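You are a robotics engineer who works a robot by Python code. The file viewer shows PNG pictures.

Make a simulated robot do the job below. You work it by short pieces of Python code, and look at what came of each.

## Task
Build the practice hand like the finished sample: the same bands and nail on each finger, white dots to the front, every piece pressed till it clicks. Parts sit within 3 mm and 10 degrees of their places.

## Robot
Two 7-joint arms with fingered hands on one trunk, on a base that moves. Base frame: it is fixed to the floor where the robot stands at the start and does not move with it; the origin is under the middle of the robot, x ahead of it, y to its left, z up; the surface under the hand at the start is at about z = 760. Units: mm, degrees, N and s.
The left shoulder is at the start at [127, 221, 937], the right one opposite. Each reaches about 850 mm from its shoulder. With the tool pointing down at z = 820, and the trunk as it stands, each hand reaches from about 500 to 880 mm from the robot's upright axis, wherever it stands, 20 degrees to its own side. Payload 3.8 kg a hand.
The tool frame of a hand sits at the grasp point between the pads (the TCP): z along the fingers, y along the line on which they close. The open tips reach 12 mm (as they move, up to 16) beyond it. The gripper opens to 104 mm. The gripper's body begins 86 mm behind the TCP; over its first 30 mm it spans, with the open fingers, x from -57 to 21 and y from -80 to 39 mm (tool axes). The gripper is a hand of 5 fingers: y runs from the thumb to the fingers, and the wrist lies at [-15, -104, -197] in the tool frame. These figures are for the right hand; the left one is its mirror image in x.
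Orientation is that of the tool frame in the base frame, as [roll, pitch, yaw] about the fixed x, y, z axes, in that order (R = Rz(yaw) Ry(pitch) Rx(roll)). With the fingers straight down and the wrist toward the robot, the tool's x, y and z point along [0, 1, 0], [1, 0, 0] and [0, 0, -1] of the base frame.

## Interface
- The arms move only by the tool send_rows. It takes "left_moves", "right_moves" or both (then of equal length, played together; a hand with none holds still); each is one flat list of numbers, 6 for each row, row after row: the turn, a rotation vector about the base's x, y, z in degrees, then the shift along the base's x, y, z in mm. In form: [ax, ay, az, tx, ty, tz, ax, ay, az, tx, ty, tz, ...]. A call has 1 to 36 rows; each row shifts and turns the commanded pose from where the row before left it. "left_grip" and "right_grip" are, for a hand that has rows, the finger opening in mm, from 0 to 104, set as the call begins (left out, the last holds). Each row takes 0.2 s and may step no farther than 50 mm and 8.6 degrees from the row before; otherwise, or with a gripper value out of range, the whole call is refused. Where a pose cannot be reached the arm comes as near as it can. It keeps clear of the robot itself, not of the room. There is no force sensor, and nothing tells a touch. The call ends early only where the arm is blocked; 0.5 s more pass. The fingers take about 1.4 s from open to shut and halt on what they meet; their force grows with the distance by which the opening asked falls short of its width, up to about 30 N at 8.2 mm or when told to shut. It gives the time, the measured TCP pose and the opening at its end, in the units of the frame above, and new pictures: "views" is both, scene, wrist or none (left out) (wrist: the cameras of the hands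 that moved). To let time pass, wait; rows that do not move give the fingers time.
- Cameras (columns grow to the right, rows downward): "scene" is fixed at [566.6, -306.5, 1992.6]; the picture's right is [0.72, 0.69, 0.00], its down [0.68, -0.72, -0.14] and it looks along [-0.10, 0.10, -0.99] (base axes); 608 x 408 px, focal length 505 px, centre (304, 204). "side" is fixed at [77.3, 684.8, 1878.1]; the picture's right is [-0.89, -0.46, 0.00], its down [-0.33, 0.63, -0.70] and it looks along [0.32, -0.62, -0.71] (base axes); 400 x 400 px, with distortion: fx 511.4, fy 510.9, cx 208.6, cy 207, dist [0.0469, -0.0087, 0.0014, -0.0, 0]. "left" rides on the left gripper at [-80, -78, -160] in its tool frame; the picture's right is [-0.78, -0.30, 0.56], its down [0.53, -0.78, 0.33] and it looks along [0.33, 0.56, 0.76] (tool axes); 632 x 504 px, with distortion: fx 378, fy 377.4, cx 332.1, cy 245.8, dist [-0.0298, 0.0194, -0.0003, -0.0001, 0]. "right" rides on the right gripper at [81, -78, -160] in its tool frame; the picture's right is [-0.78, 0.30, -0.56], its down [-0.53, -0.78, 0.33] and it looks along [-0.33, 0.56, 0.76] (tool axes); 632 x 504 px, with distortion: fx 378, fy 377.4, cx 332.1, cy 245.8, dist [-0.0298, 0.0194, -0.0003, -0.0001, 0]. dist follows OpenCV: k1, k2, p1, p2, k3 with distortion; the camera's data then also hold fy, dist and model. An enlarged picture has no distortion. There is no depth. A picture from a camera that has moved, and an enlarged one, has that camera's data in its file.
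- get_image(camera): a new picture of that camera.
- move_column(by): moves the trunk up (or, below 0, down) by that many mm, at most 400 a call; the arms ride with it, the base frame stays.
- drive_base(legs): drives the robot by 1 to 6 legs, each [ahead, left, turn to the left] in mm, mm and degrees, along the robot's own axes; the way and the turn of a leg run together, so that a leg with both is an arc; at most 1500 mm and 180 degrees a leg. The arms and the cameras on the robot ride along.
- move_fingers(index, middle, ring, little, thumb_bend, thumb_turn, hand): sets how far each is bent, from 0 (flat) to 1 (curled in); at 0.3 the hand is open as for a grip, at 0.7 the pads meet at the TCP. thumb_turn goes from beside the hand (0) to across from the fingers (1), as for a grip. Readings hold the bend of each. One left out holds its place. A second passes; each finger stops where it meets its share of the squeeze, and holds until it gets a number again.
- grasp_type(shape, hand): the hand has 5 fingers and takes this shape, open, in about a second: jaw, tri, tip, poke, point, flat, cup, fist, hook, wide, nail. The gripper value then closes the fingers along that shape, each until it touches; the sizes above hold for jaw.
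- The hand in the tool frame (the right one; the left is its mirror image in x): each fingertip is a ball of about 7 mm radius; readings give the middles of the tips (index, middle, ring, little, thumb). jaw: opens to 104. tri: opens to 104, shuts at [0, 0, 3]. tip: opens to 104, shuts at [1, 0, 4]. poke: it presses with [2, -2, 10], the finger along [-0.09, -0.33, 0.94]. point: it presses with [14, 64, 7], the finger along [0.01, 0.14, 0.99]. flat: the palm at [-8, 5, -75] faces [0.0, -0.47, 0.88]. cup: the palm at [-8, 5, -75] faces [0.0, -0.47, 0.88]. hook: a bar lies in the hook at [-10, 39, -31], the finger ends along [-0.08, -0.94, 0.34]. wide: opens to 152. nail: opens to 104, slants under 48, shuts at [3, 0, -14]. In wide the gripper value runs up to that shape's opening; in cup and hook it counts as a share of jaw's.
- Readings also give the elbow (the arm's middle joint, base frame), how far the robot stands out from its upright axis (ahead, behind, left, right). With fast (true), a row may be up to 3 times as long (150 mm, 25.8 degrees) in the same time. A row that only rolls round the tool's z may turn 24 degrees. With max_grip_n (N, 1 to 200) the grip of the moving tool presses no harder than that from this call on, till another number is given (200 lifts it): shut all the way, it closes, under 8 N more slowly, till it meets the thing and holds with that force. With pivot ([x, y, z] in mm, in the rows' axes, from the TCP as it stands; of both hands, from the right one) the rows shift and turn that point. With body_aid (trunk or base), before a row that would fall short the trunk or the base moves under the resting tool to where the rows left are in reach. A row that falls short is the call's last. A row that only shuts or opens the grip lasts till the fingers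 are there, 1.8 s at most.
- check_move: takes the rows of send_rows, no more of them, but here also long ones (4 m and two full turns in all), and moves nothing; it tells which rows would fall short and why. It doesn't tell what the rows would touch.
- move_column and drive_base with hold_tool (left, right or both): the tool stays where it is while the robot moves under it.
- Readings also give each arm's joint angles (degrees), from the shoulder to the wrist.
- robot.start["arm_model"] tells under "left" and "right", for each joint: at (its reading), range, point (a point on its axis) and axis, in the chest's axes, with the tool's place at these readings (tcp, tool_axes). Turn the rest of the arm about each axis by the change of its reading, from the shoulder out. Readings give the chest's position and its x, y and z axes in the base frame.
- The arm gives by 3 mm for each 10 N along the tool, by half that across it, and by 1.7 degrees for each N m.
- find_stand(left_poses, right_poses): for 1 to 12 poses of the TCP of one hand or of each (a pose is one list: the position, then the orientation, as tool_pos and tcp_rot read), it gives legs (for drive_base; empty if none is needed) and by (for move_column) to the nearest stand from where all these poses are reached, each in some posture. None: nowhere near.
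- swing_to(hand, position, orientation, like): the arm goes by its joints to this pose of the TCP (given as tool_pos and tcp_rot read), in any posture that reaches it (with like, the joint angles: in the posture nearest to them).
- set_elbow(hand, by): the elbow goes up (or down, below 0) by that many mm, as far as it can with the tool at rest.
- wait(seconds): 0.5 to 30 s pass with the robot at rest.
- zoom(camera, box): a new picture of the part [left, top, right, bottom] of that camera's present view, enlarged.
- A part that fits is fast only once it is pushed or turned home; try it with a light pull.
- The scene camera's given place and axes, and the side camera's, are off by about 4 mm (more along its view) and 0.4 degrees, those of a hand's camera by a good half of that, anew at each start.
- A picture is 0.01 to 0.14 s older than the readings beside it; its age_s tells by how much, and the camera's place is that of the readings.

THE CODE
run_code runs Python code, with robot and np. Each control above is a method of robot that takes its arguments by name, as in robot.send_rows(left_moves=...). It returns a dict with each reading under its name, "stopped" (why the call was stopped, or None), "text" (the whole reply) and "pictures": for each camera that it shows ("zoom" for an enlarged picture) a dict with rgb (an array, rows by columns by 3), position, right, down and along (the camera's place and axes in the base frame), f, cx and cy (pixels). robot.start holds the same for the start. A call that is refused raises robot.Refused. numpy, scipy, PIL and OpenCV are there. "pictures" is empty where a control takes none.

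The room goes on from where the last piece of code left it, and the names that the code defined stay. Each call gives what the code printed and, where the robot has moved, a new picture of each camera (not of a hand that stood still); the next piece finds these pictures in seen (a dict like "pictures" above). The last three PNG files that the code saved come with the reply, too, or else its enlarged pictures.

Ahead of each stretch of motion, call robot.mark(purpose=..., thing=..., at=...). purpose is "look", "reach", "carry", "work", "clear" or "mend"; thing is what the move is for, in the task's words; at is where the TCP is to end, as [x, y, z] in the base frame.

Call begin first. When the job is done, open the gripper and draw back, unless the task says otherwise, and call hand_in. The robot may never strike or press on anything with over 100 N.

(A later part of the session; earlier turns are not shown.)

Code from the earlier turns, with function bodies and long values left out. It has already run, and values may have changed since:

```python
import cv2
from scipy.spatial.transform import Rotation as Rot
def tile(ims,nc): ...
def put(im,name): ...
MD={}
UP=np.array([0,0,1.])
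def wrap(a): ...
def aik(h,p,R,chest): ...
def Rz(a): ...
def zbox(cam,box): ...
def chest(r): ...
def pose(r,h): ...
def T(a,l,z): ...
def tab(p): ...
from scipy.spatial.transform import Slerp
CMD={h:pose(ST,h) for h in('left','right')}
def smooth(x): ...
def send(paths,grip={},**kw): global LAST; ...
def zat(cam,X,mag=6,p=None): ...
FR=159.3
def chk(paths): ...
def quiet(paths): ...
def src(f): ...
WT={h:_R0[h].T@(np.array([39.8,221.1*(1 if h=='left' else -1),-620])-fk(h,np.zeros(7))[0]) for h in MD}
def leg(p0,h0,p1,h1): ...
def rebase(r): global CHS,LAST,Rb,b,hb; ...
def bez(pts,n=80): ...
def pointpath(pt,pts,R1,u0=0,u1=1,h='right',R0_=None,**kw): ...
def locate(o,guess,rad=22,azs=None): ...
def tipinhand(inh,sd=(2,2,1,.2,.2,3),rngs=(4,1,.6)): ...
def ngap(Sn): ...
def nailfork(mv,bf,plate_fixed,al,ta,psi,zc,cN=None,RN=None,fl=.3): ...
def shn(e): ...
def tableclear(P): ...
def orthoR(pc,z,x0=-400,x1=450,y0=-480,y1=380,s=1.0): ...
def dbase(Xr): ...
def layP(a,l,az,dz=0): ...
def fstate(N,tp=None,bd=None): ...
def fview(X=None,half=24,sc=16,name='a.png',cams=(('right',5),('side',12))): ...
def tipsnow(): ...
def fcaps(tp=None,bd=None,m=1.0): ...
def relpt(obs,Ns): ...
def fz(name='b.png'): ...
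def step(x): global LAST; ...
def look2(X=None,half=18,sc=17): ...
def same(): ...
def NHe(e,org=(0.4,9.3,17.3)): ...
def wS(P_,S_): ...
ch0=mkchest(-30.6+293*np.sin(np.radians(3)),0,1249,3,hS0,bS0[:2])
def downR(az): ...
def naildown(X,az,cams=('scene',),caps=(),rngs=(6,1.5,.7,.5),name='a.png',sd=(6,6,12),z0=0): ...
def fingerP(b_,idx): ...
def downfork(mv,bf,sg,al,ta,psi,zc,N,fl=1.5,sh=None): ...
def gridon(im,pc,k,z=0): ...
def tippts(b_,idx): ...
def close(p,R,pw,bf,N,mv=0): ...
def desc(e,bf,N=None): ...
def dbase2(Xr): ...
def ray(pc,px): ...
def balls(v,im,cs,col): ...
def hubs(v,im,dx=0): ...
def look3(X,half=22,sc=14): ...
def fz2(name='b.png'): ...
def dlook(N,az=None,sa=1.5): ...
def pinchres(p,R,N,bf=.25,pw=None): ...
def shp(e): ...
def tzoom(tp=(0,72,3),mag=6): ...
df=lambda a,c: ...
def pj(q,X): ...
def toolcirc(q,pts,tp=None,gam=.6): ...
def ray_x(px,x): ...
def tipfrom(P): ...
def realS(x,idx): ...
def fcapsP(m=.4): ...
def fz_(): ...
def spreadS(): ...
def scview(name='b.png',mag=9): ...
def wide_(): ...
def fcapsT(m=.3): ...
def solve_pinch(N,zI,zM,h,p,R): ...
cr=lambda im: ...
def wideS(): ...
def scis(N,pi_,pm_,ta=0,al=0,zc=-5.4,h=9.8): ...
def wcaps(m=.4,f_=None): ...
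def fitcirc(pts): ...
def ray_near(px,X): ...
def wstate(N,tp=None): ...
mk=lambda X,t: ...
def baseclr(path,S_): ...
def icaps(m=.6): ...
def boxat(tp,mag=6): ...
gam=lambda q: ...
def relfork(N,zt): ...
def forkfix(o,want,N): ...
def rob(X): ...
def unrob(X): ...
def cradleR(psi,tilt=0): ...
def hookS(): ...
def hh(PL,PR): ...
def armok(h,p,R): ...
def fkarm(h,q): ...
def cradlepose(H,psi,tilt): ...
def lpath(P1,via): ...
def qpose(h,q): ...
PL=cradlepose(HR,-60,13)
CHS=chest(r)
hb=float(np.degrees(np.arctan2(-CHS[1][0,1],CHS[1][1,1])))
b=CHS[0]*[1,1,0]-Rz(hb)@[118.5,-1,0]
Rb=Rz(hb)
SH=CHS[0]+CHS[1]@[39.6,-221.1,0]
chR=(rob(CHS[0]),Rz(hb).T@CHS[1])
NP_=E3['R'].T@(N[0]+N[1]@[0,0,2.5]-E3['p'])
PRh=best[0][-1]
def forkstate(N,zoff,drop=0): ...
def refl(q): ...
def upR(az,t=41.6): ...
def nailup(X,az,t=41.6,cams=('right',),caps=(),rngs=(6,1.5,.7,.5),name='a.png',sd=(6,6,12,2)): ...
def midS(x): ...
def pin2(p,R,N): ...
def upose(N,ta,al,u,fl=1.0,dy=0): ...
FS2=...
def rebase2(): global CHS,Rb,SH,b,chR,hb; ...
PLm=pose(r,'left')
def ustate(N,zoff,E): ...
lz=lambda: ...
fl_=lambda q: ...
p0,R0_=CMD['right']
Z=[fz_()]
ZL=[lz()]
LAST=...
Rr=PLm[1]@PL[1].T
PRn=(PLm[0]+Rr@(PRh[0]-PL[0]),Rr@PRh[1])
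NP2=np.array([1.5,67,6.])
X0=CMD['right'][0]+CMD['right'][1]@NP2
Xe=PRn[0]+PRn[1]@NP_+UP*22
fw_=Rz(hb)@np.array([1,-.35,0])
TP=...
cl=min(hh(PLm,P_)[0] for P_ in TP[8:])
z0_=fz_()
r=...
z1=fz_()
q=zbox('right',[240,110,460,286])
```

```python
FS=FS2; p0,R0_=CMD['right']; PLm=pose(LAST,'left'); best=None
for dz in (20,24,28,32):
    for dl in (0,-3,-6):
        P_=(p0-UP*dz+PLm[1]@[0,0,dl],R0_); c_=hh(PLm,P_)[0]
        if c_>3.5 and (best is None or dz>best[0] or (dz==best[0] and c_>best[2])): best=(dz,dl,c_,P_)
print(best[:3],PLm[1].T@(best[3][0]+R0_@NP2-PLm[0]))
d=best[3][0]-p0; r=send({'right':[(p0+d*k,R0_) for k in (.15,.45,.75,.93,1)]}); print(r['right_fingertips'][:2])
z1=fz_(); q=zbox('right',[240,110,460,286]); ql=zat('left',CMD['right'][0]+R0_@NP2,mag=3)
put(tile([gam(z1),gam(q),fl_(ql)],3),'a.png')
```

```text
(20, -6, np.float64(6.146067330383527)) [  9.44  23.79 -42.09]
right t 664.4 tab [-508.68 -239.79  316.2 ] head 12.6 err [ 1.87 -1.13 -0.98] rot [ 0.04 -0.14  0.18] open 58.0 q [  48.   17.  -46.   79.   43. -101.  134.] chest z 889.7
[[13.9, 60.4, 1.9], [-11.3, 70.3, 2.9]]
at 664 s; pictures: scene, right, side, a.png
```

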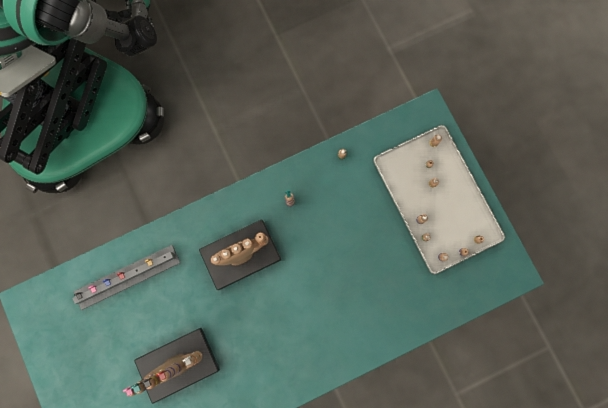

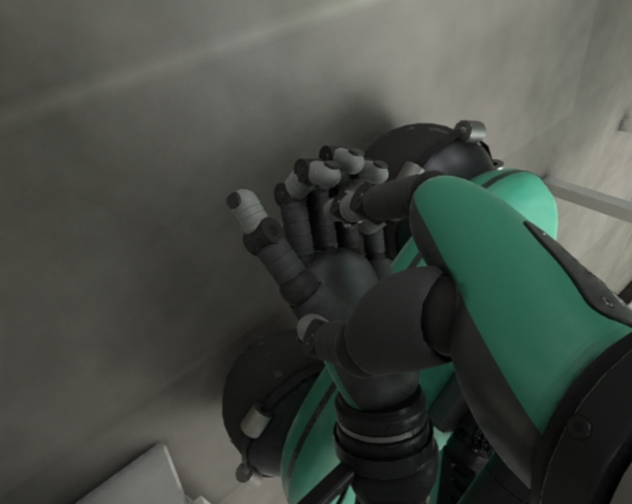

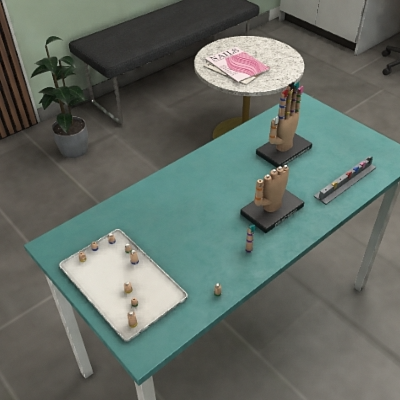

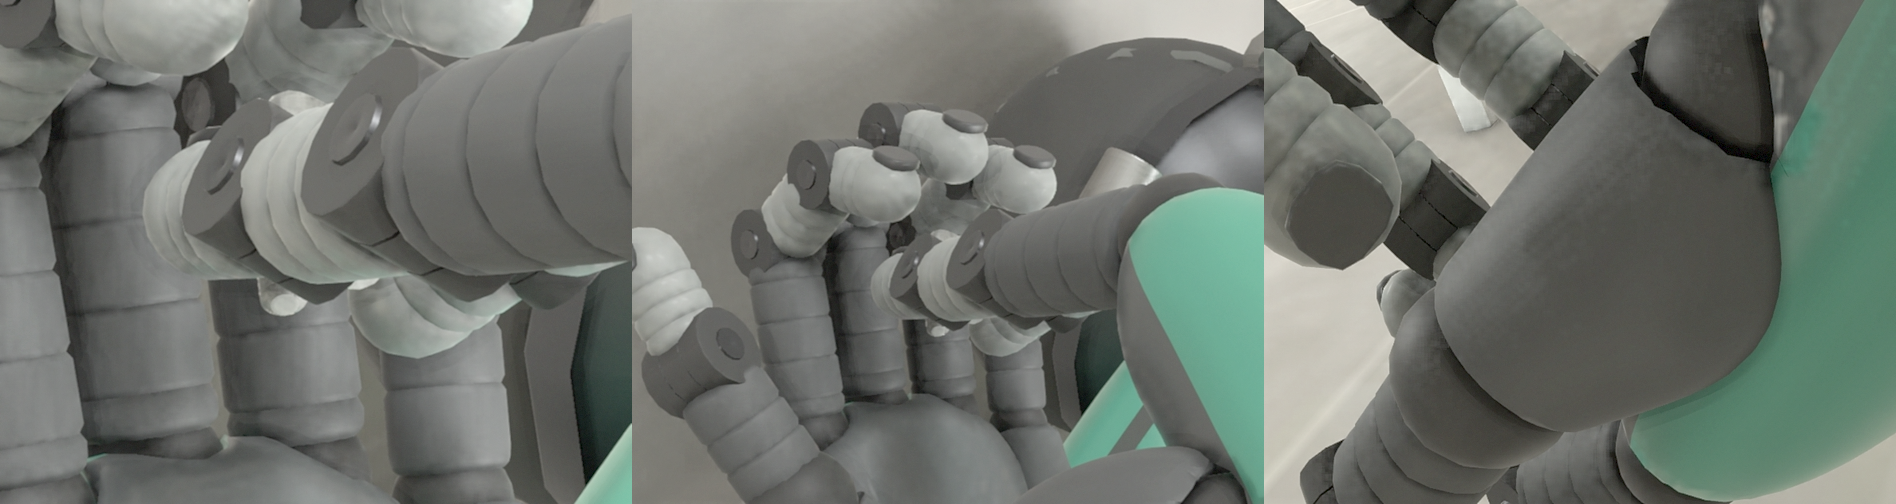

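```python
robot.mark(purpose='mend',thing='white nail',at=[float(v) for v in CMD['right'][0]+UP*45])
r=robot.move_fingers(middle=.2,hand='right'); LAST=r; print(r['right_fingertips'][:2])
r=robot.wait(seconds=.8); LAST=r; print(r['right_fingertips'][:2])
z1=fz_(); q=zbox('right',[260,130,420,258]); put(tile([gam(z1),gam(q)],2),'a.png')
```

```text
[[13.1, 57.0, 2.4], [-11.1, 75.6, 1.1]]
[[13.1, 57.0, 2.4], [-11.1, 75.6, 1.1]]
at 666 s; pictures: scene, side, a.png
```

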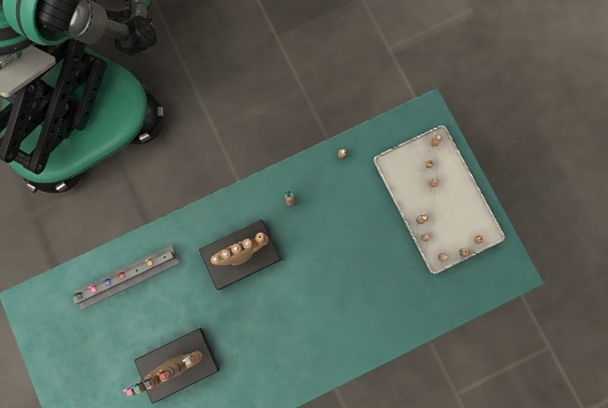

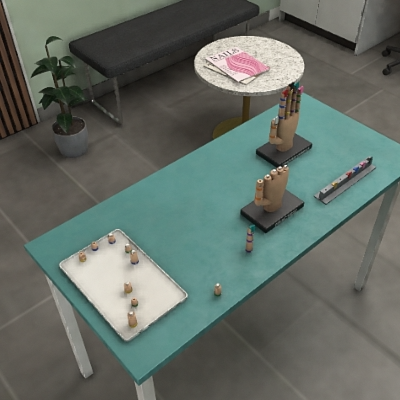

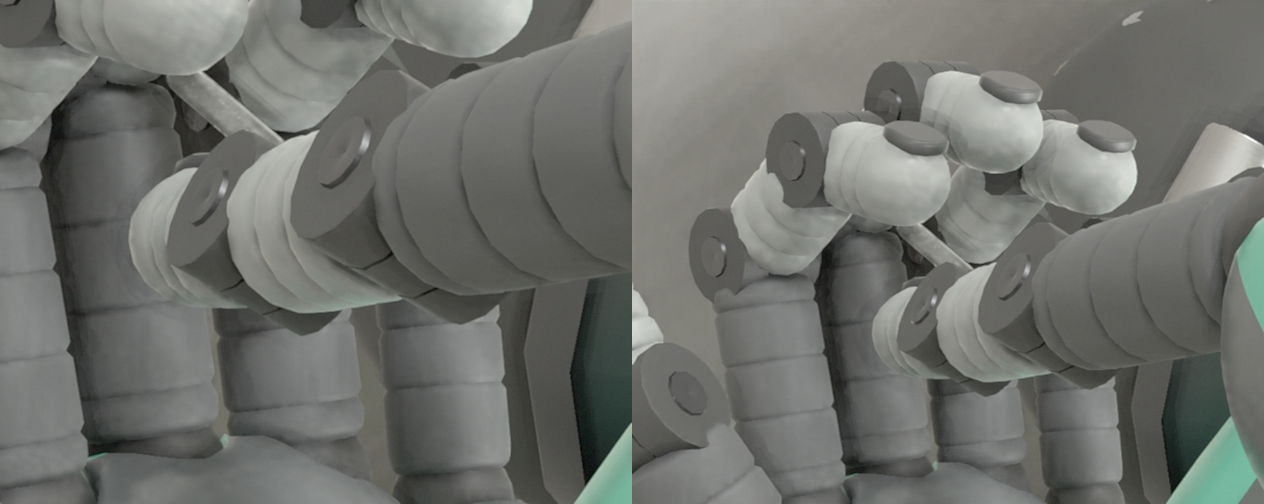

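```python
p0,R0_=CMD['right']; d=UP*50+Rz(hb)@np.array([0,-14,0.])
path=[(p0+UP*50*k+(d-UP*50)*k*k,R0_) for k in (.1,.35,.65,.9,1)]; print([round(hh(PLm,P_)[0]) for P_ in path],chk({'right':path}))
r=send({'right':path})
X=PLm[0]+PLm[1]@[19,46,-42]; q=zat('right',X,mag=6); qs=zat('scene',X,mag=8)
put(tile([cv2.resize(gam(q),(948,756)),cv2.resize(gam(qs),(948,756))],2),'a.png')
```

```text
[9, 18, 28, 36, 40] True
right t 667.5 tab [-497.52 -230.01  367.3 ] head 12.6 err [1.76 0.35 0.12] rot [ 0.13 -0.09  0.18] open 55.0 q [  47.   21.  -44.   90.   46. -108.  138.] chest z 889.8
at 668 s; pictures: scene, right, side, a.png
```

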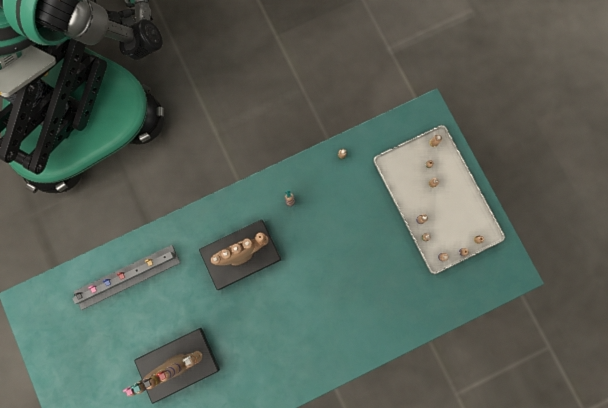

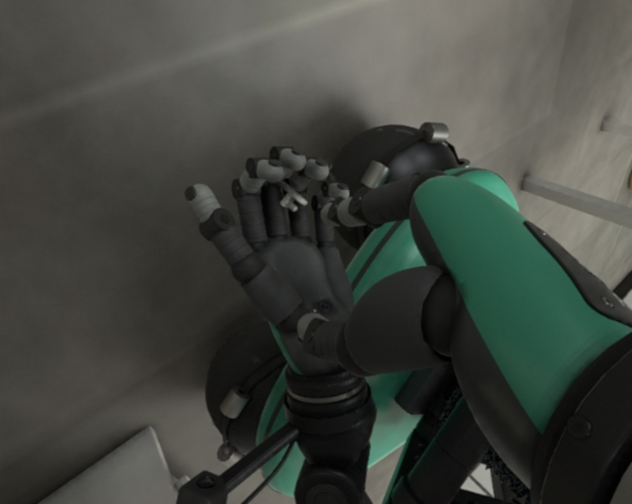

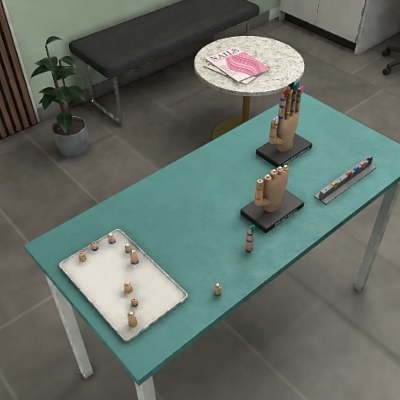

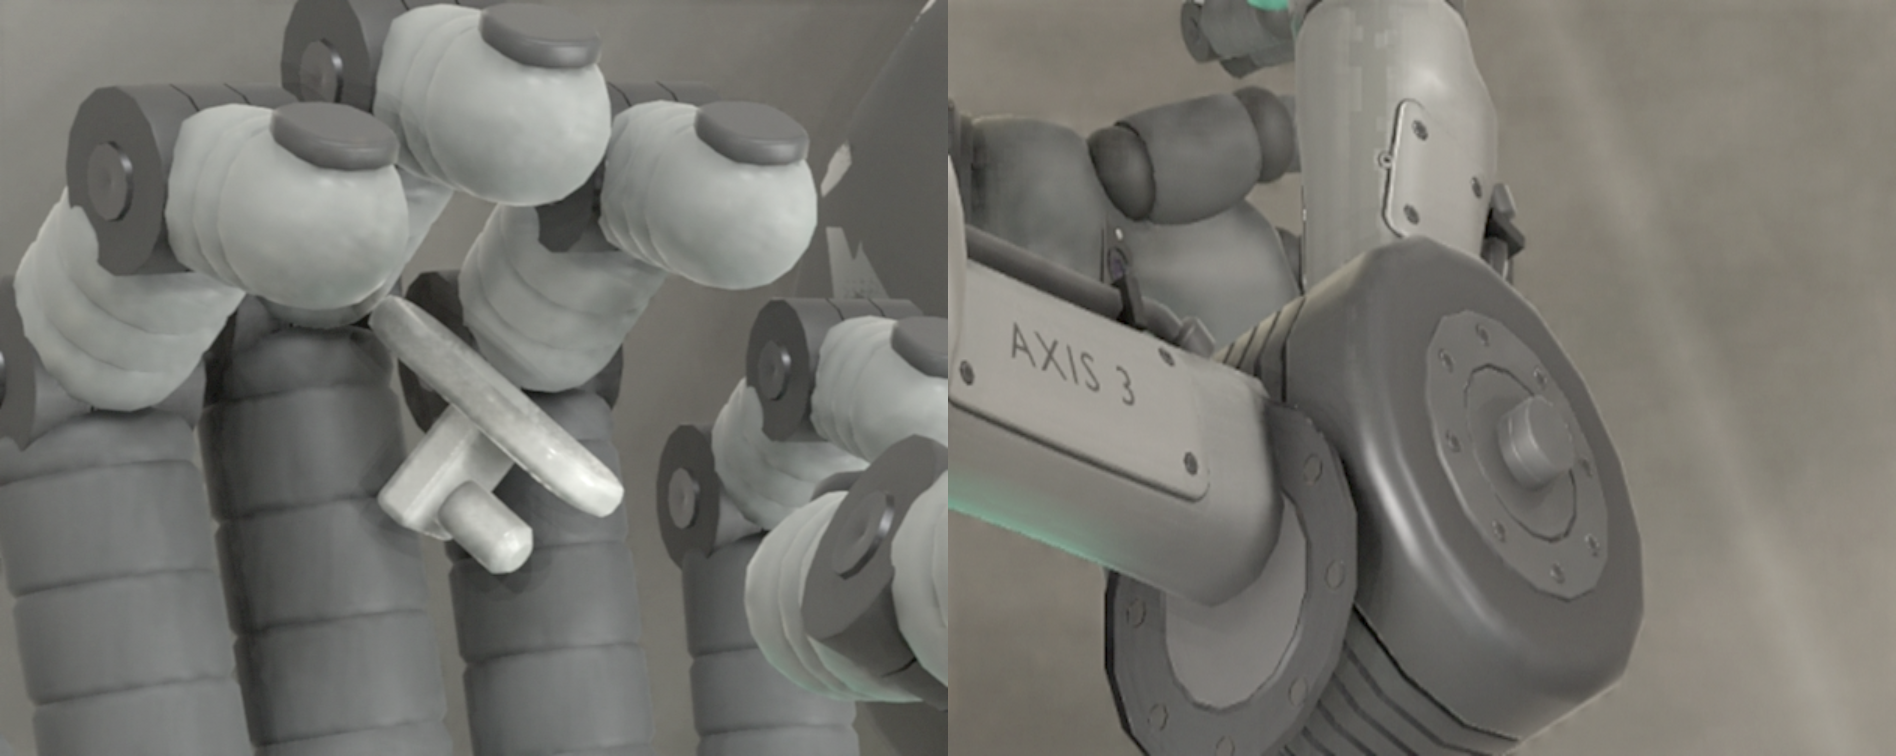

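```python
hN=92+FR-180; bN=T(-225,-370,0); lg=leg(b,hb,bN,hN); print(lg)
robot.mark(purpose='carry',thing='white nail',at=[float(v) for v in bN+Rz(hN)@rob(PLm[0])])
r=robot.drive_base(legs=[lg]); rebase(r); rebase2(); PLm=pose(r,'left')
q=zat('right',PLm[0]+PLm[1]@[19,46,-42],mag=6); put(tile([gam(q)],1),'a.png'); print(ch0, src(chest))
```

```text
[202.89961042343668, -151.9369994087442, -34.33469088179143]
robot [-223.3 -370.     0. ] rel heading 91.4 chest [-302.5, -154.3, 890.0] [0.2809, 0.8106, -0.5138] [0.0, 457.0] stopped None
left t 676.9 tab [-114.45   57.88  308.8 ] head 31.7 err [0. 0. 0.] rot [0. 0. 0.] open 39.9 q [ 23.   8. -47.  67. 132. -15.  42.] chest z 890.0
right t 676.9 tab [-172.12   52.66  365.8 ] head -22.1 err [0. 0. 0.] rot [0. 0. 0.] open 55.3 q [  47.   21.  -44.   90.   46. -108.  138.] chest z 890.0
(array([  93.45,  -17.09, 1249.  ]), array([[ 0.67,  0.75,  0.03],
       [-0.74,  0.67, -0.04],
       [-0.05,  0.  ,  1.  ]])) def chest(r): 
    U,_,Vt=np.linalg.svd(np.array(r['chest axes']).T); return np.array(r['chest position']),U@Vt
at 677 s; pictures: scene, right, left, side, a.png
```

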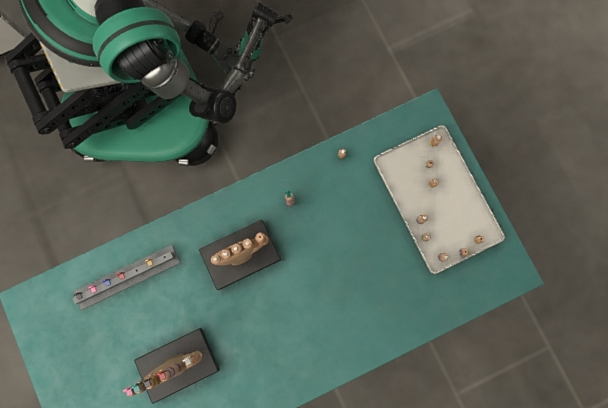

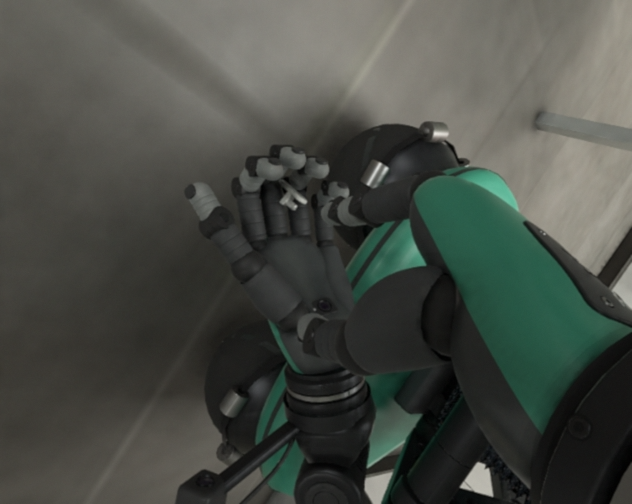

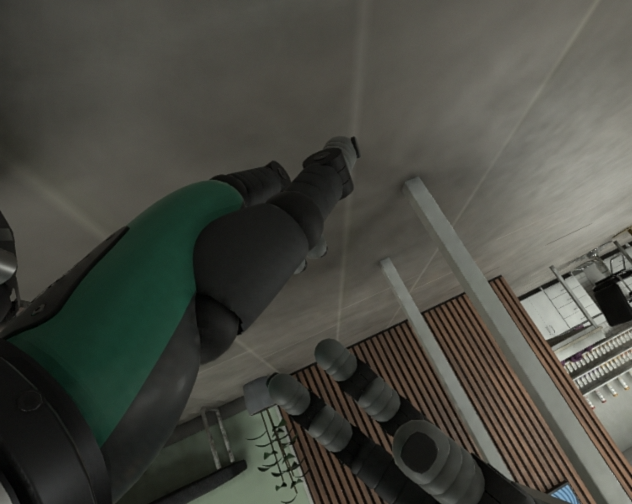

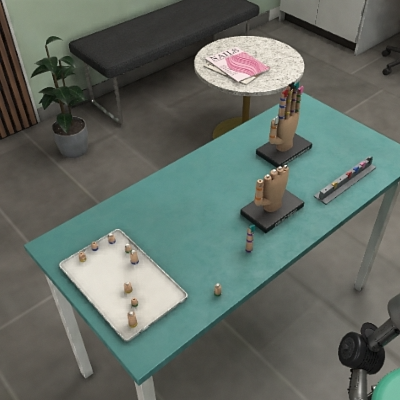

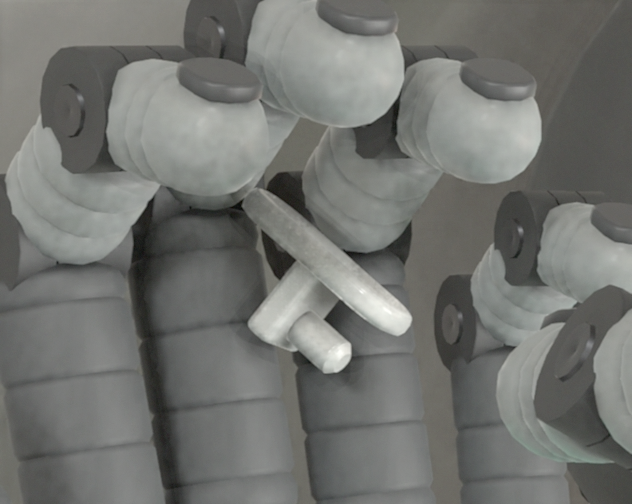

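```python
def downR_(hd):
    y=np.array([np.cos(np.radians(hd)),np.sin(np.radians(hd)),0]); z=-UP; return np.c_[np.cross(y,z),y,z]
sR=CMD['right']; sL=CMD['left']; print(rob(sR[0]),rob(sL[0]))
def both(PR,PL_,viaR,n,uL=(0,1),uR=(0,1)):
    t=smooth(np.linspace(0,1,n+1)[1:]); out=[]
    Wr=bez([sR[0]+sR[1]@WT['right']]+viaR+[PR[0]+PR[1]@WT['right']]); dd=np.r_[0,np.cumsum(np.linalg.norm(np.diff(Wr,axis=0),axis=1))]; W_=np.array([np.interp(t*dd[-1],dd,Wr[:,k]) for k in range(3)]).T
    Rs=Slerp([0,1],Rot.from_matrix([sR[1],PR[1]]))(np.clip((t-uR[0])/(uR[1]-uR[0]),0,1)).as_matrix(); pr=[(w-R@WT['right'],R) for w,R in zip(W_,Rs)]
    tl=smooth(np.clip((np.linspace(0,1,n+1)[1:]-uL[0])/(uL[1]-uL[0]),0,1)); pl=[(sL[0]+(PL_[0]-sL[0])*k,R) for k,R in zip(tl,Slerp([0,1],Rot.from_matrix([sL[1],PL_[1]]))(tl).as_matrix())]
    return pr,pl
PRt=(unrob([470,-330,520]),downR_(hb+5)); PLt=(unrob(rob(sL[0])+[20,40,200]),sL[1])
Wr0=sR[0]+sR[1]@WT['right']; print('wrist',rob(Wr0),rob(PRt[0]+PRt[1]@WT['right']))
pr,pl=both(PRt,PLt,[Wr0+Rz(hb)@np.array([0,-110,110])],22,uL=(.2,1),uR=(.1,1))
print([round(hh(a_,b_)[0]) for a_,b_ in zip(pl,pr)]); print(quiet({'right':pr,'left':pl})[:400])
print(max(np.degrees(Rot.from_matrix(y[1]@x[1].T).magnitude()) for x,y in zip(pr[:-1],pr[1:])),max(np.linalg.norm(y[0]-x[0]) for x,y in zip(pr[:-1],pr[1:])))
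```

```text
[420.74 -65.73 365.8 ] [ 424.36 -123.53  308.8 ]
wrist [ 507.36 -107.33  567.73] [ 367.24 -354.01  717.16]
[40, 43, 49, 58, 71, 86, 104, 119, 128, 139, 152, 166, 179, 190, 200, 208, 214, 219, 222, 224, 226, 226]
every row is in reach
left fingertips at the last pose, as now bent (base frame): [[-125.0, 132.0, 473.0], [-115.0, 115.0, 471.0], [-119.0, 96.0, 475.0], [-131.0, 75.0, 481.0], [-154.0, 168.0, 453.0]]
right fingertips at the last pose, as now bent (base frame): [[124.0, 130.0, 517.0], [152.0, 141.0, 519.0], [144.0, 54.0, 582.0], [156.0, 51.0, 586.0], [120.0, 60.0, 516.0]]
8.68463817224568 26.959237623646455
at 677 s; pictures: scene, side
```

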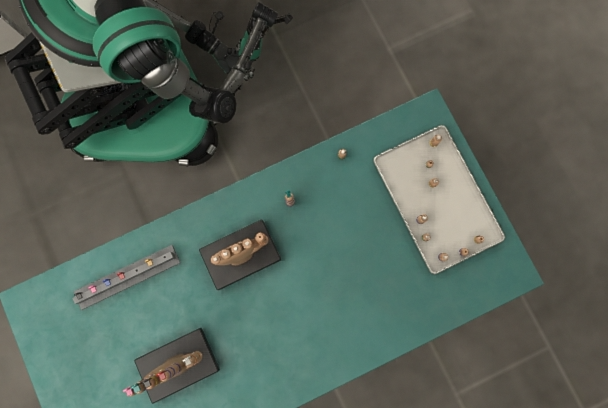

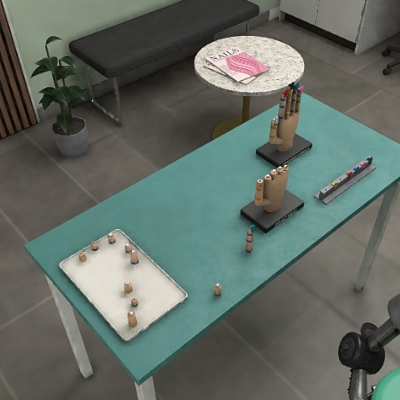

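```python
def trace(h,path,ch,q0,show=True):
    out=[]; q=np.array(q0,float)
    for p,R in path:
        o=aik(h,p,R,ch)
        if o is None: out.append(None); continue
        Q,E,Ec=o; d=np.abs(wrap(Q-q)); cost=(d*[1,1,1,1,.5,1,.5]).__pow__(2).sum(-1); cost[(np.minimum(Q-MD[h]['lo'],MD[h]['hi']-Q).min(-1)<0)]=1e9
        k,i=np.unravel_index(cost.argmin(),cost.shape); q=Q[k,i]; out.append((q.round().tolist(),E[i].round().tolist()))
    return out
for dd in ([20,40,200],[60,110,200],[0,-20,200]):
    PLt=(unrob(rob(sL[0])+dd),sL[1]); pr,pl=both(PRt,PLt,[Wr0+Rz(hb)@np.array([0,-110,110])],24,uL=(.2,1),uR=(.1,1))
    print(dd); 
    for x in trace('left',[(rob(p),Rz(hb).T@R) for p,R in pl[4::3]+pl[-1:]],chR,LAST['left_joint angles']): print('  ',x)
```

```text
[20, 40, 200]
   ([22.0, 8.0, -45.0, 67.0, 129.0, -16.0, 43.0], [129.0, 238.0, 578.0])
   ([21.0, 10.0, -45.0, 72.0, 121.0, -14.0, 53.0], [123.0, 249.0, 579.0])
   ([21.0, 16.0, -50.0, 83.0, 104.0, -9.0, 76.0], [124.0, 280.0, 584.0])
   ([17.0, 19.0, -45.0, 95.0, 66.0, -14.0, 112.0], [104.0, 293.0, 590.0])
   ([13.0, 20.0, -40.0, 106.0, 51.0, -21.0, 127.0], [86.0, 300.0, 595.0])
   ([12.0, 22.0, -39.0, 114.0, 42.0, -25.0, 138.0], [85.0, 314.0, 600.0])
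   ([12.0, 24.0, -39.0, 118.0, 39.0, -27.0, 143.0], [86.0, 320.0, 602.0])
   ([12.0, 24.0, -39.0, 118.0, 39.0, -27.0, 143.0], [86.0, 321.0, 602.0])
[60, 110, 200]
   ([22.0, 8.0, -45.0, 67.0, 129.0, -16.0, 43.0], [129.0, 238.0, 578.0])
   ([21.0, 10.0, -45.0, 72.0, 120.0, -15.0, 53.0], [124.0, 252.0, 579.0])
   ([22.0, 18.0, -48.0, 83.0, 106.0, -11.0, 75.0], [128.0, 290.0, 586.0])
   ([21.0, 25.0, -46.0, 95.0, 78.0, -13.0, 107.0], [124.0, 323.0, 596.0])
   ([20.0, 31.0, -43.0, 106.0, 64.0, -17.0, 126.0], [123.0, 352.0, 609.0])
   ([19.0, 35.0, -39.0, 113.0, 60.0, -21.0, 134.0], [124.0, 373.0, 621.0])
   ([19.0, 38.0, -36.0, 117.0, 59.0, -23.0, 137.0], [125.0, 384.0, 628.0])
   ([19.0, 38.0, -36.0, 117.0, 59.0, -23.0, 138.0], [125.0, 385.0, 628.0])
[0, -20, 200]
   ([22.0, 8.0, -45.0, 67.0, 129.0, -16.0, 43.0], [129.0, 238.0, 578.0])
   ([21.0, 9.0, -46.0, 71.0, 121.0, -14.0, 52.0], [123.0, 246.0, 579.0])
   ([24.0, 16.0, -55.0, 82.0, 113.0, -5.0, 69.0], [136.0, 280.0, 583.0])
   ([34.0, 25.0, -69.0, 93.0, 139.0, 8.0, 55.0], [178.0, 319.0, 595.0])
   ([40.0, 29.0, -75.0, 103.0, 151.0, 16.0, 50.0], [201.0, 338.0, 605.0])
   ([42.0, 31.0, -75.0, 110.0, 160.0, 22.0, 42.0], [209.0, 346.0, 611.0])
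   ([43.0, 32.0, -76.0, 114.0, 163.0, 25.0, 40.0], [214.0, 349.0, 613.0])
   ([43.0, 32.0, -76.0, 115.0, 163.0, 25.0, 40.0], [214.0, 349.0, 613.0])
at 677 s; pictures: none, as the robot has not moved
```

```python
PLt=(unrob(rob(sL[0])+[40,80,200]),sL[1]); pr,pl=both(PRt,PLt,[Wr0+Rz(hb)@np.array([0,-110,110])],25,uL=(.15,1),uR=(.1,1))
robot.mark(purpose='carry',thing='white nail',at=[float(v) for v in PLt[0]])
if chk({'right':pr,'left':pl}):
    r=send({'right':pr,'left':pl}); PLm=pose(r,'left'); print(rob(r['left_elbow']),rob(r['right_elbow']))
    q=zat('scene',PLm[0]+PLm[1]@[19,46,-42],mag=12); put(tile([cv2.resize(gam(q),(912,612))],1),'a.png')
```

```text
right t 683.1 tab [ 90.83 108.73 520.9 ] head 96.4 err [ 0.16 -0.52  0.9 ] rot [-0.2  -0.02 -0.19] open 56.0 q [ 44. 104. -52. 135.  26. -32.  73.] chest z 889.7
left t 683.1 tab [-194.48   94.56  507.6 ] head 31.8 err [ 1.05 -1.08 -1.2 ] rot [0.  0.  0.1] open 39.9 q [ 59.  51. -86. 119. 149.  16.  70.] chest z 889.7
[253.89 427.21 687.4 ] [ 156.77 -513.82  916.7 ]
at 683 s; pictures: scene, right, left, side, a.png
```

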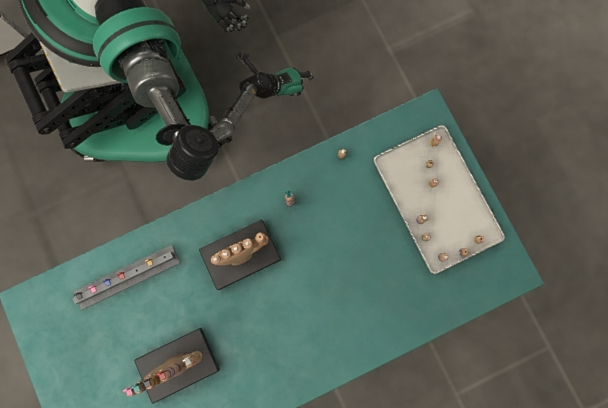

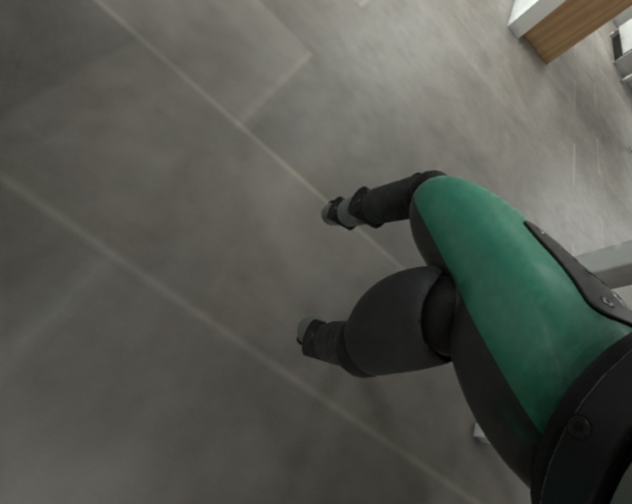

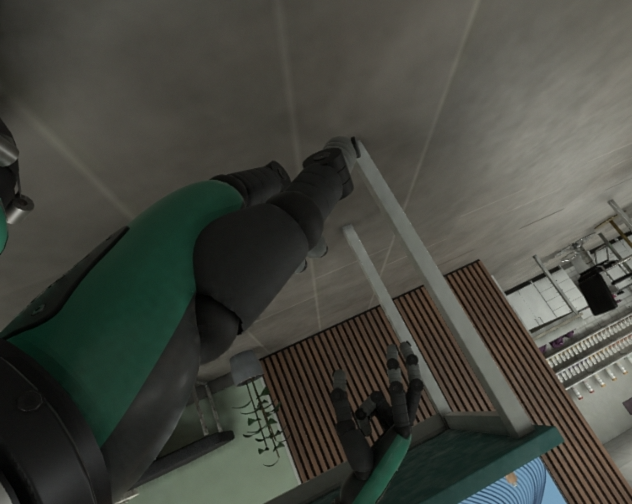

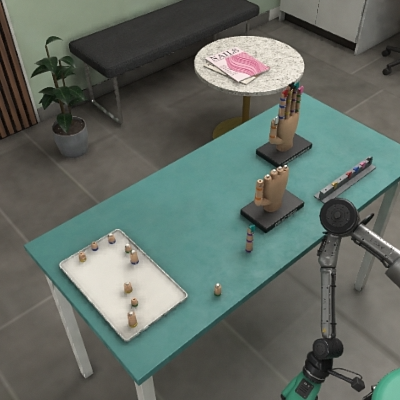

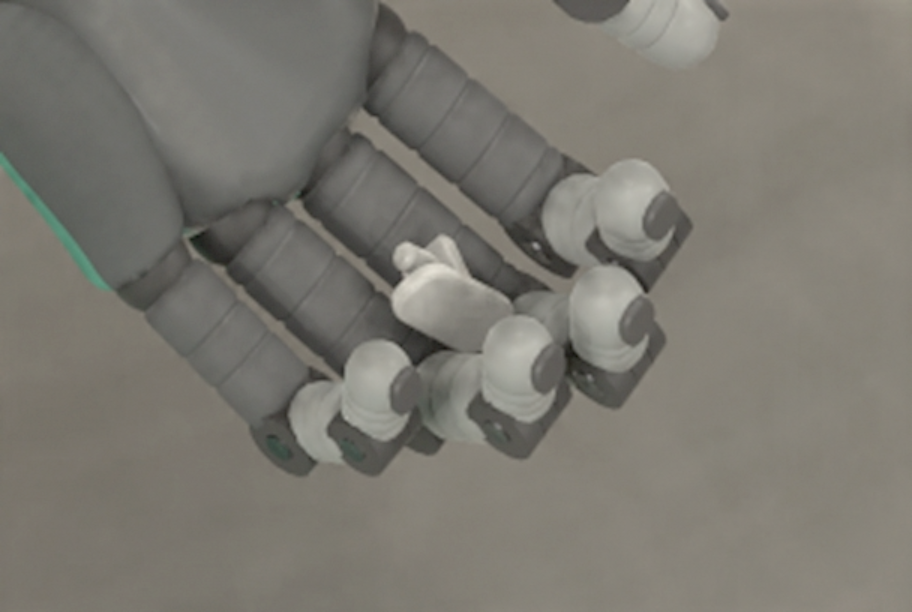

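```python
def chestR(up):
    z=889.5+up; pt=np.interp(z,[889.5,1209,1249],[30.9,6.2,2.9]); x=np.interp(z,[889.5,1209,1249],[118.5,-5,-15]); return np.array([x,-1,z]),Rot.from_euler('y',pt,degrees=True).as_matrix()
print(((ch0[0]-T(105,10,0)*[1,1,0])@Rz(-27.5+FR-180)).round())
q=np.array(LAST['left_joint angles']); pLr=(rob(CMD['left'][0]),Rz(hb).T@CMD['left'][1])
for up in range(0,361,60):
    x=trace('left',[(pLr[0]+UP*up,pLr[1])],chestR(up),q)[0]; print(up,x); q=np.array(x[0])
```

```text
[ -13.    1. 1249.]
0 ([56.0, 51.0, -83.0, 119.0, 153.0, 15.0, 64.0], [245.0, 427.0, 683.0])
60 ([54.0, 49.0, -83.0, 115.0, 156.0, 13.0, 63.0], [234.0, 422.0, 746.0])
120 ([52.0, 48.0, -83.0, 112.0, 160.0, 11.0, 62.0], [224.0, 416.0, 810.0])
180 ([50.0, 46.0, -83.0, 108.0, 164.0, 9.0, 60.0], [213.0, 410.0, 873.0])
240 ([54.0, 44.0, -90.0, 104.0, 147.0, 8.0, 83.0], [217.0, 403.0, 950.0])
300 ([51.0, 42.0, -90.0, 99.0, 144.0, 6.0, 87.0], [204.0, 395.0, 1014.0])
360 ([48.0, 41.0, -90.0, 96.0, 135.0, 4.0, 97.0], [195.0, 388.0, 1077.0])
at 683 s; pictures: none, as the robot has not moved
```

```python
R_keep=CMD['left'][1].copy(); robot.mark(purpose='carry',thing='white nail',at=[float(v) for v in CMD['left'][0]+UP*360])
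def tiltL(r): return np.degrees(np.arccos(np.clip((pose(r,'left')[1].T@UP)@(R_keep.T@UP),-1,1)))
r=robot.move_column(by=180); rebase(r); print('tilt',tiltL(r))
if tiltL(r)<3 and not r['stopped']:
    r=robot.move_column(by=float(1249-r['chest position'][2])); rebase(r); print('tilt',tiltL(r))
PLm=pose(r,'left'); q=zat('scene',PLm[0]+PLm[1]@[19,46,-42],mag=10); put(tile([cv2.resize(gam(q),(912,612))],1),'a.png')
```

```text
robot [-223.5 -370.     0. ] rel heading 91.4 chest [-318.6, -203.7, 1009.4] [0.3086, 0.8916, -0.3315] [-96.0, 360.0] stopped the arm was blocked; the commanded pose is now the measured one
left t 685.9 tab [-185.86   96.64  610.8 ] head 35.0 err [0. 0. 0.] rot [0. 0. 0.] open 39.9 q [ 50.  44. -84. 107. 148.  10.  73.] chest z 1009.4
right t 685.9 tab [ 90.05 111.64 633.2 ] head 96.5 err [0. 0. 0.] rot [0. 0. 0.] open 55.9 q [ 32.  91. -46. 126.  34. -36.  60.] chest z 1009.4
tilt 0.854396951808243
at 686 s; pictures: scene, right, left, side, a.png
```

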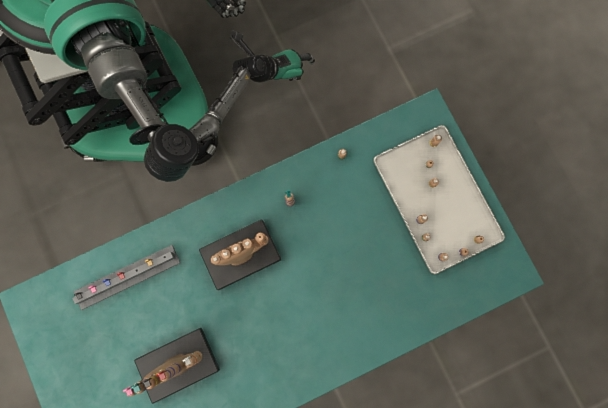

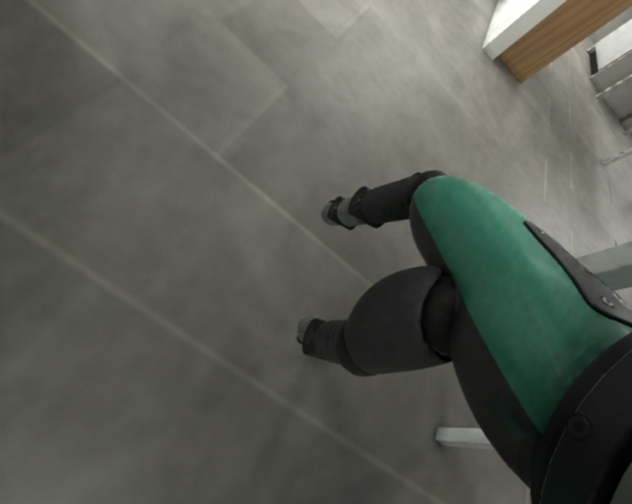

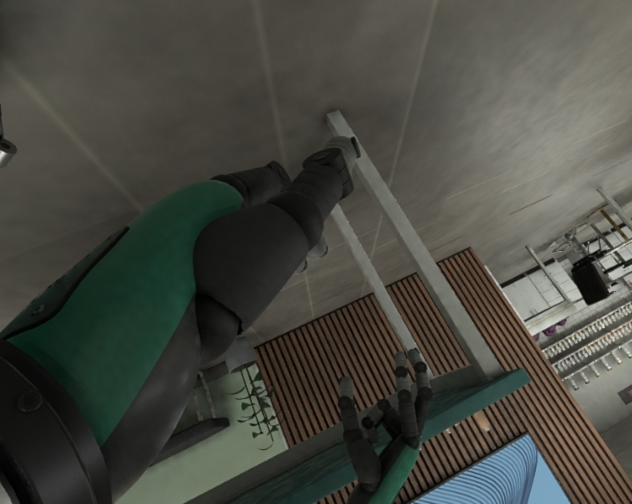

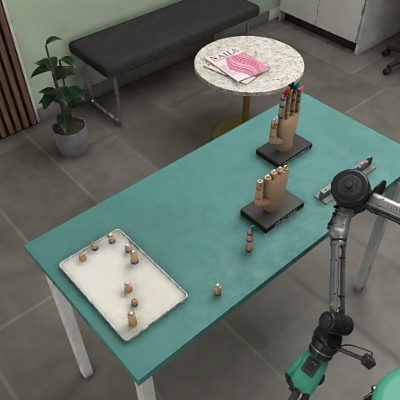

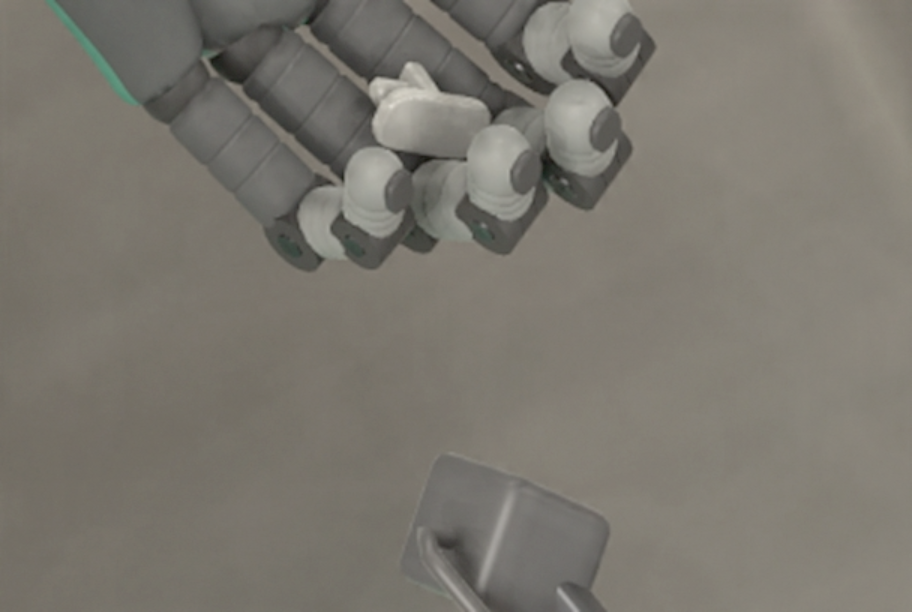

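```python
print('elbows',tab(np.array(LAST['left_elbow'])),tab(np.array(LAST['right_elbow'])))
r=robot.drive_base(legs=[[0,-105,0]]); rebase(r); print('elbows',tab(np.array(LAST['left_elbow'])),tab(np.array(LAST['right_elbow'])))
if not r['stopped']:
    r=robot.move_column(by=float(1249-r['chest position'][2])); rebase(r); print('tilt',tiltL(r),'elbows',tab(np.array(LAST['left_elbow'])),tab(np.array(LAST['right_elbow'])))
PLm=pose(r,'left'); q=zat('scene',PLm[0]+PLm[1]@[19,46,-42],mag=10); put(tile([cv2.resize(gam(q),(912,612))],1),'a.png')
```

```text
elbows [-636.02 -155.99  801.4 ] [ 283.65 -226.99  987.4 ]
robot [-119.5 -366.6    0. ] rel heading 91.7 chest [-221.3, -238.1, 1008.9] [0.3087, 0.8915, -0.3316] [-96.0, 360.0] stopped None
left t 690.3 tab [-80.44  98.31 610.7 ] head 35.4 err [0. 0. 0.] rot [0. 0. 0.] open 39.9 q [ 50.  44. -84. 107. 148.  10.  73.] chest z 1008.9
right t 690.3 tab [194.55 115.74 632.6 ] head 96.6 err [0. 0. 0.] rot [0. 0. 0.] open 55.6 q [ 32.  92. -46. 126.  34. -36.  60.] chest z 1008.9
elbows [-532.97 -154.57  800.1 ] [ 391.73 -225.6   985.1 ]
robot [-119.5 -366.6    0. ] rel heading 91.7 chest [-246.6, -317.5, 1265.0] [0.327, 0.9441, -0.0407] [-336.0, 120.0] stopped None
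left t 693.8 tab [-81.45  99.85 850.5 ] head 33.8 err [0. 0. 0.] rot [0. 0. 0.] open 39.9 q [ 37.  35. -80.  88. 142.  -1.  82.] chest z 1265.0
right t 693.8 tab [195.04 115.28 873.7 ] head 96.6 err [0. 0. 0.] rot [0. 0. 0.] open 55.8 q [ 19.  69. -39. 107.  42. -44.  37.] chest z 1265.0
tilt 0.5830932304117344 elbows [-491.62 -208.54 1059.8 ] [ 366.47 -278.97 1154.2 ]
Traceback (most recent call last):
  File "code527", line 5, in <module>
    PLm=pose(r,'left'); q=zat('scene',PLm[0]+PLm[1]@[19,46,-42],mag=10); put(tile([cv2.resize(gam(q),(912,612))],1),'a.png')
                                                                                              ~~~^^^
  File "code462", line 12, in <lambda>
    gam=lambda q:np.clip(255*(q['rgb']/255)**.6*1.1,0,255).astype(np.uint8)
                              ~^^^^^^^
TypeError: 'NoneType' object is not subscriptable
at 694 s; pictures: scene, right, left, side
```

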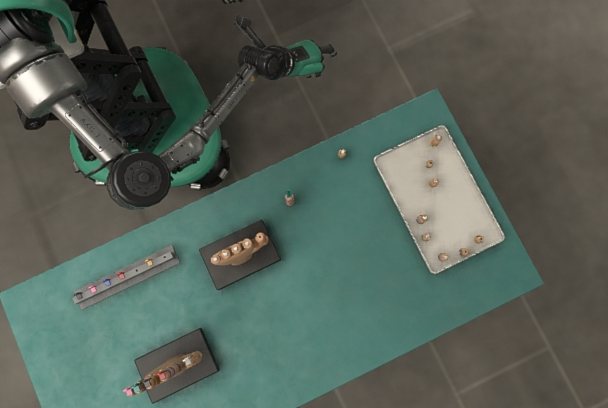

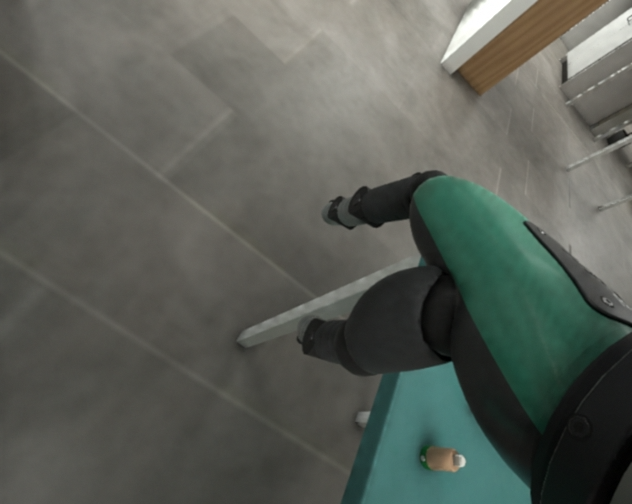

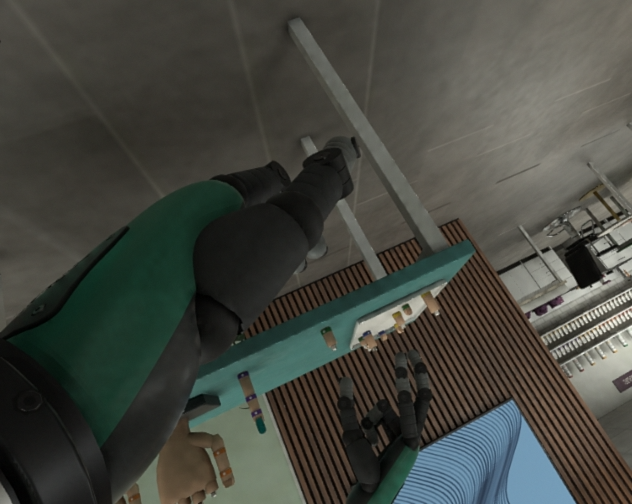

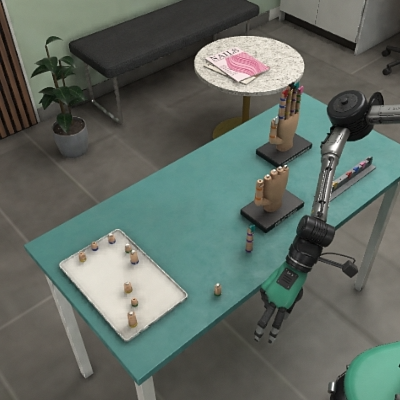

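```python
def rebase3():
    global b,hb,Rb,SH,chR,CHS
    CHS=chest(LAST); hb=float(np.degrees(np.arctan2(-CHS[1][0,1],CHS[1][1,1]))); b=CHS[0]*[1,1,0]-Rz(hb)@[-13,0,0]; Rb=Rz(hb); SH=CHS[0]+CHS[1]@[39.6,-221.1,0]; chR=(rob(CHS[0]),Rz(hb).T@CHS[1])
rebase3(); print(tab(b)); sR=CMD['right']; sL=CMD['left']; print(rob(sR[0]),rob(sL[0]))
PLt=(unrob([470,90,1045]),Rz(hb)@cradleR(-50,13)); PRt=(unrob([420,-150,1075]),downR_(hb+15))
pr,pl=both(PRt,PLt,[],16)
for x in trace('left',[(rob(p),Rz(hb).T@R) for p,R in pl[1::3]+pl[-1:]],chR,LAST['left_joint angles']): print('  ',x)
print([round(hh(a_,b_)[0]) for a_,b_ in zip(pl,pr)][::3]); print(quiet({'right':pr,'left':pl})[:300])
```

```text
[-118.81 -371.18    0.  ]
[ 477.53 -327.28  873.7 ] [469.81 -50.46 850.5 ]
   ([36.0, 37.0, -78.0, 90.0, 92.0, -2.0, 131.0], [171.0, 373.0, 1057.0])
   ([27.0, 41.0, -64.0, 99.0, 65.0, -11.0, 154.0], [136.0, 393.0, 1053.0])
   ([25.0, 50.0, -58.0, 110.0, 54.0, -14.0, 170.0], [122.0, 429.0, 1079.0])
   ([16.0, 55.0, -43.0, 120.0, 58.0, -22.0, 169.0], [92.0, 448.0, 1089.0])
   ([12.0, 59.0, -34.0, 125.0, 61.0, -25.0, 171.0], [79.0, 463.0, 1106.0])
   ([11.0, 60.0, -32.0, 126.0, 62.0, -26.0, 171.0], [76.0, 466.0, 1110.0])
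[254, 247, 233, 215, 201, 195]
every row is in reach
left fingertips at the last pose, as now bent (base frame): [[-185.0, 172.0, 1009.0], [-172.0, 157.0, 1006.0], [-172.0, 138.0, 1011.0], [-180.0, 115.0, 1016.0], [-219.0, 203.0, 989.0]]
right fingertips at the last pose, as now bent (base frame): [[28.0, 102.0, 1072.0], [53.0, 1
at 694 s; pictures: scene, side
```

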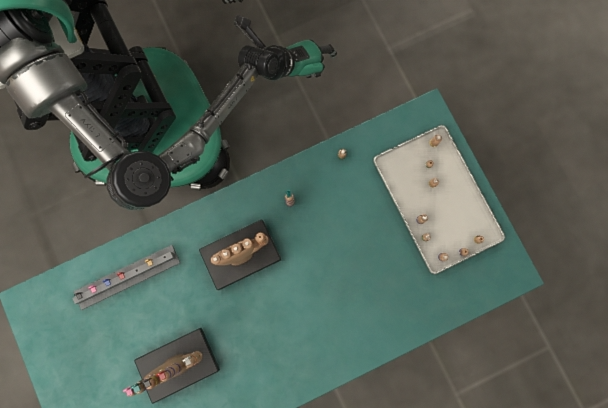

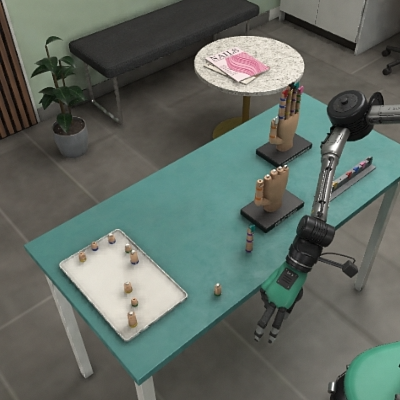

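```python
PRt=(unrob([420,-210,1075]),downR_(hb+15)); pr,pl=both(PRt,sL,[],10)
robot.mark(purpose='carry',thing='white nail',at=[float(v) for v in T(520,20,1000)])
print([round(hh(sL,b_)[0]) for b_ in pr][::3])
if chk({'right':pr}):
    r=send({'right':pr})
    hN=42+FR-180; bN=T(-110,-130,0); lg=leg(b,hb,bN,hN); print(lg)
    r=robot.drive_base(legs=[lg]); rebase(r); rebase3(); PLm=pose(r,'left')
    X=PLm[0]+PLm[1]@[19,46,-42]; qs=[zat('scene',X,mag=10),zat('right',X,mag=6),zat('side',X,mag=8)]; put(tile([cv2.resize(gam(q),(632,504)) for q in qs if q is not None],3),'a.png')
```

```text
[253, 241, 256, 274]
right t 696.2 tab [  79.74   54.61 1075.8 ] head 106.3 err [0.33 0.11 0.8 ] rot [ 0.11 -0.38 -0.3 ] open 56.3 q [ 38.  70. -30. 134.  60. -78.  38.] chest z 1265.0
[232.32689259767733, 89.69117069836634, -49.59518632113756]
robot [-109.7 -126.8    0. ] rel heading 42.3 chest [-166.4, -84.7, 1264.9] [0.9285, 0.3691, -0.0406] [-336.0, 121.0] stopped None
left t 707.7 tab [265.37 149.56 850.6 ] head -15.2 err [0. 0. 0.] rot [0. 0. 0.] open 39.9 q [ 37.  35. -81.  88. 142.  -1.  82.] chest z 1264.9
right t 707.7 tab [ 336.8    -1.87 1075.7 ] head 57.2 err [0. 0. 0.] rot [0. 0. 0.] open 56.1 q [ 38.  70. -30. 134.  60. -78.  38.] chest z 1264.9
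at 708 s; pictures: scene, right, left, side, a.png
```

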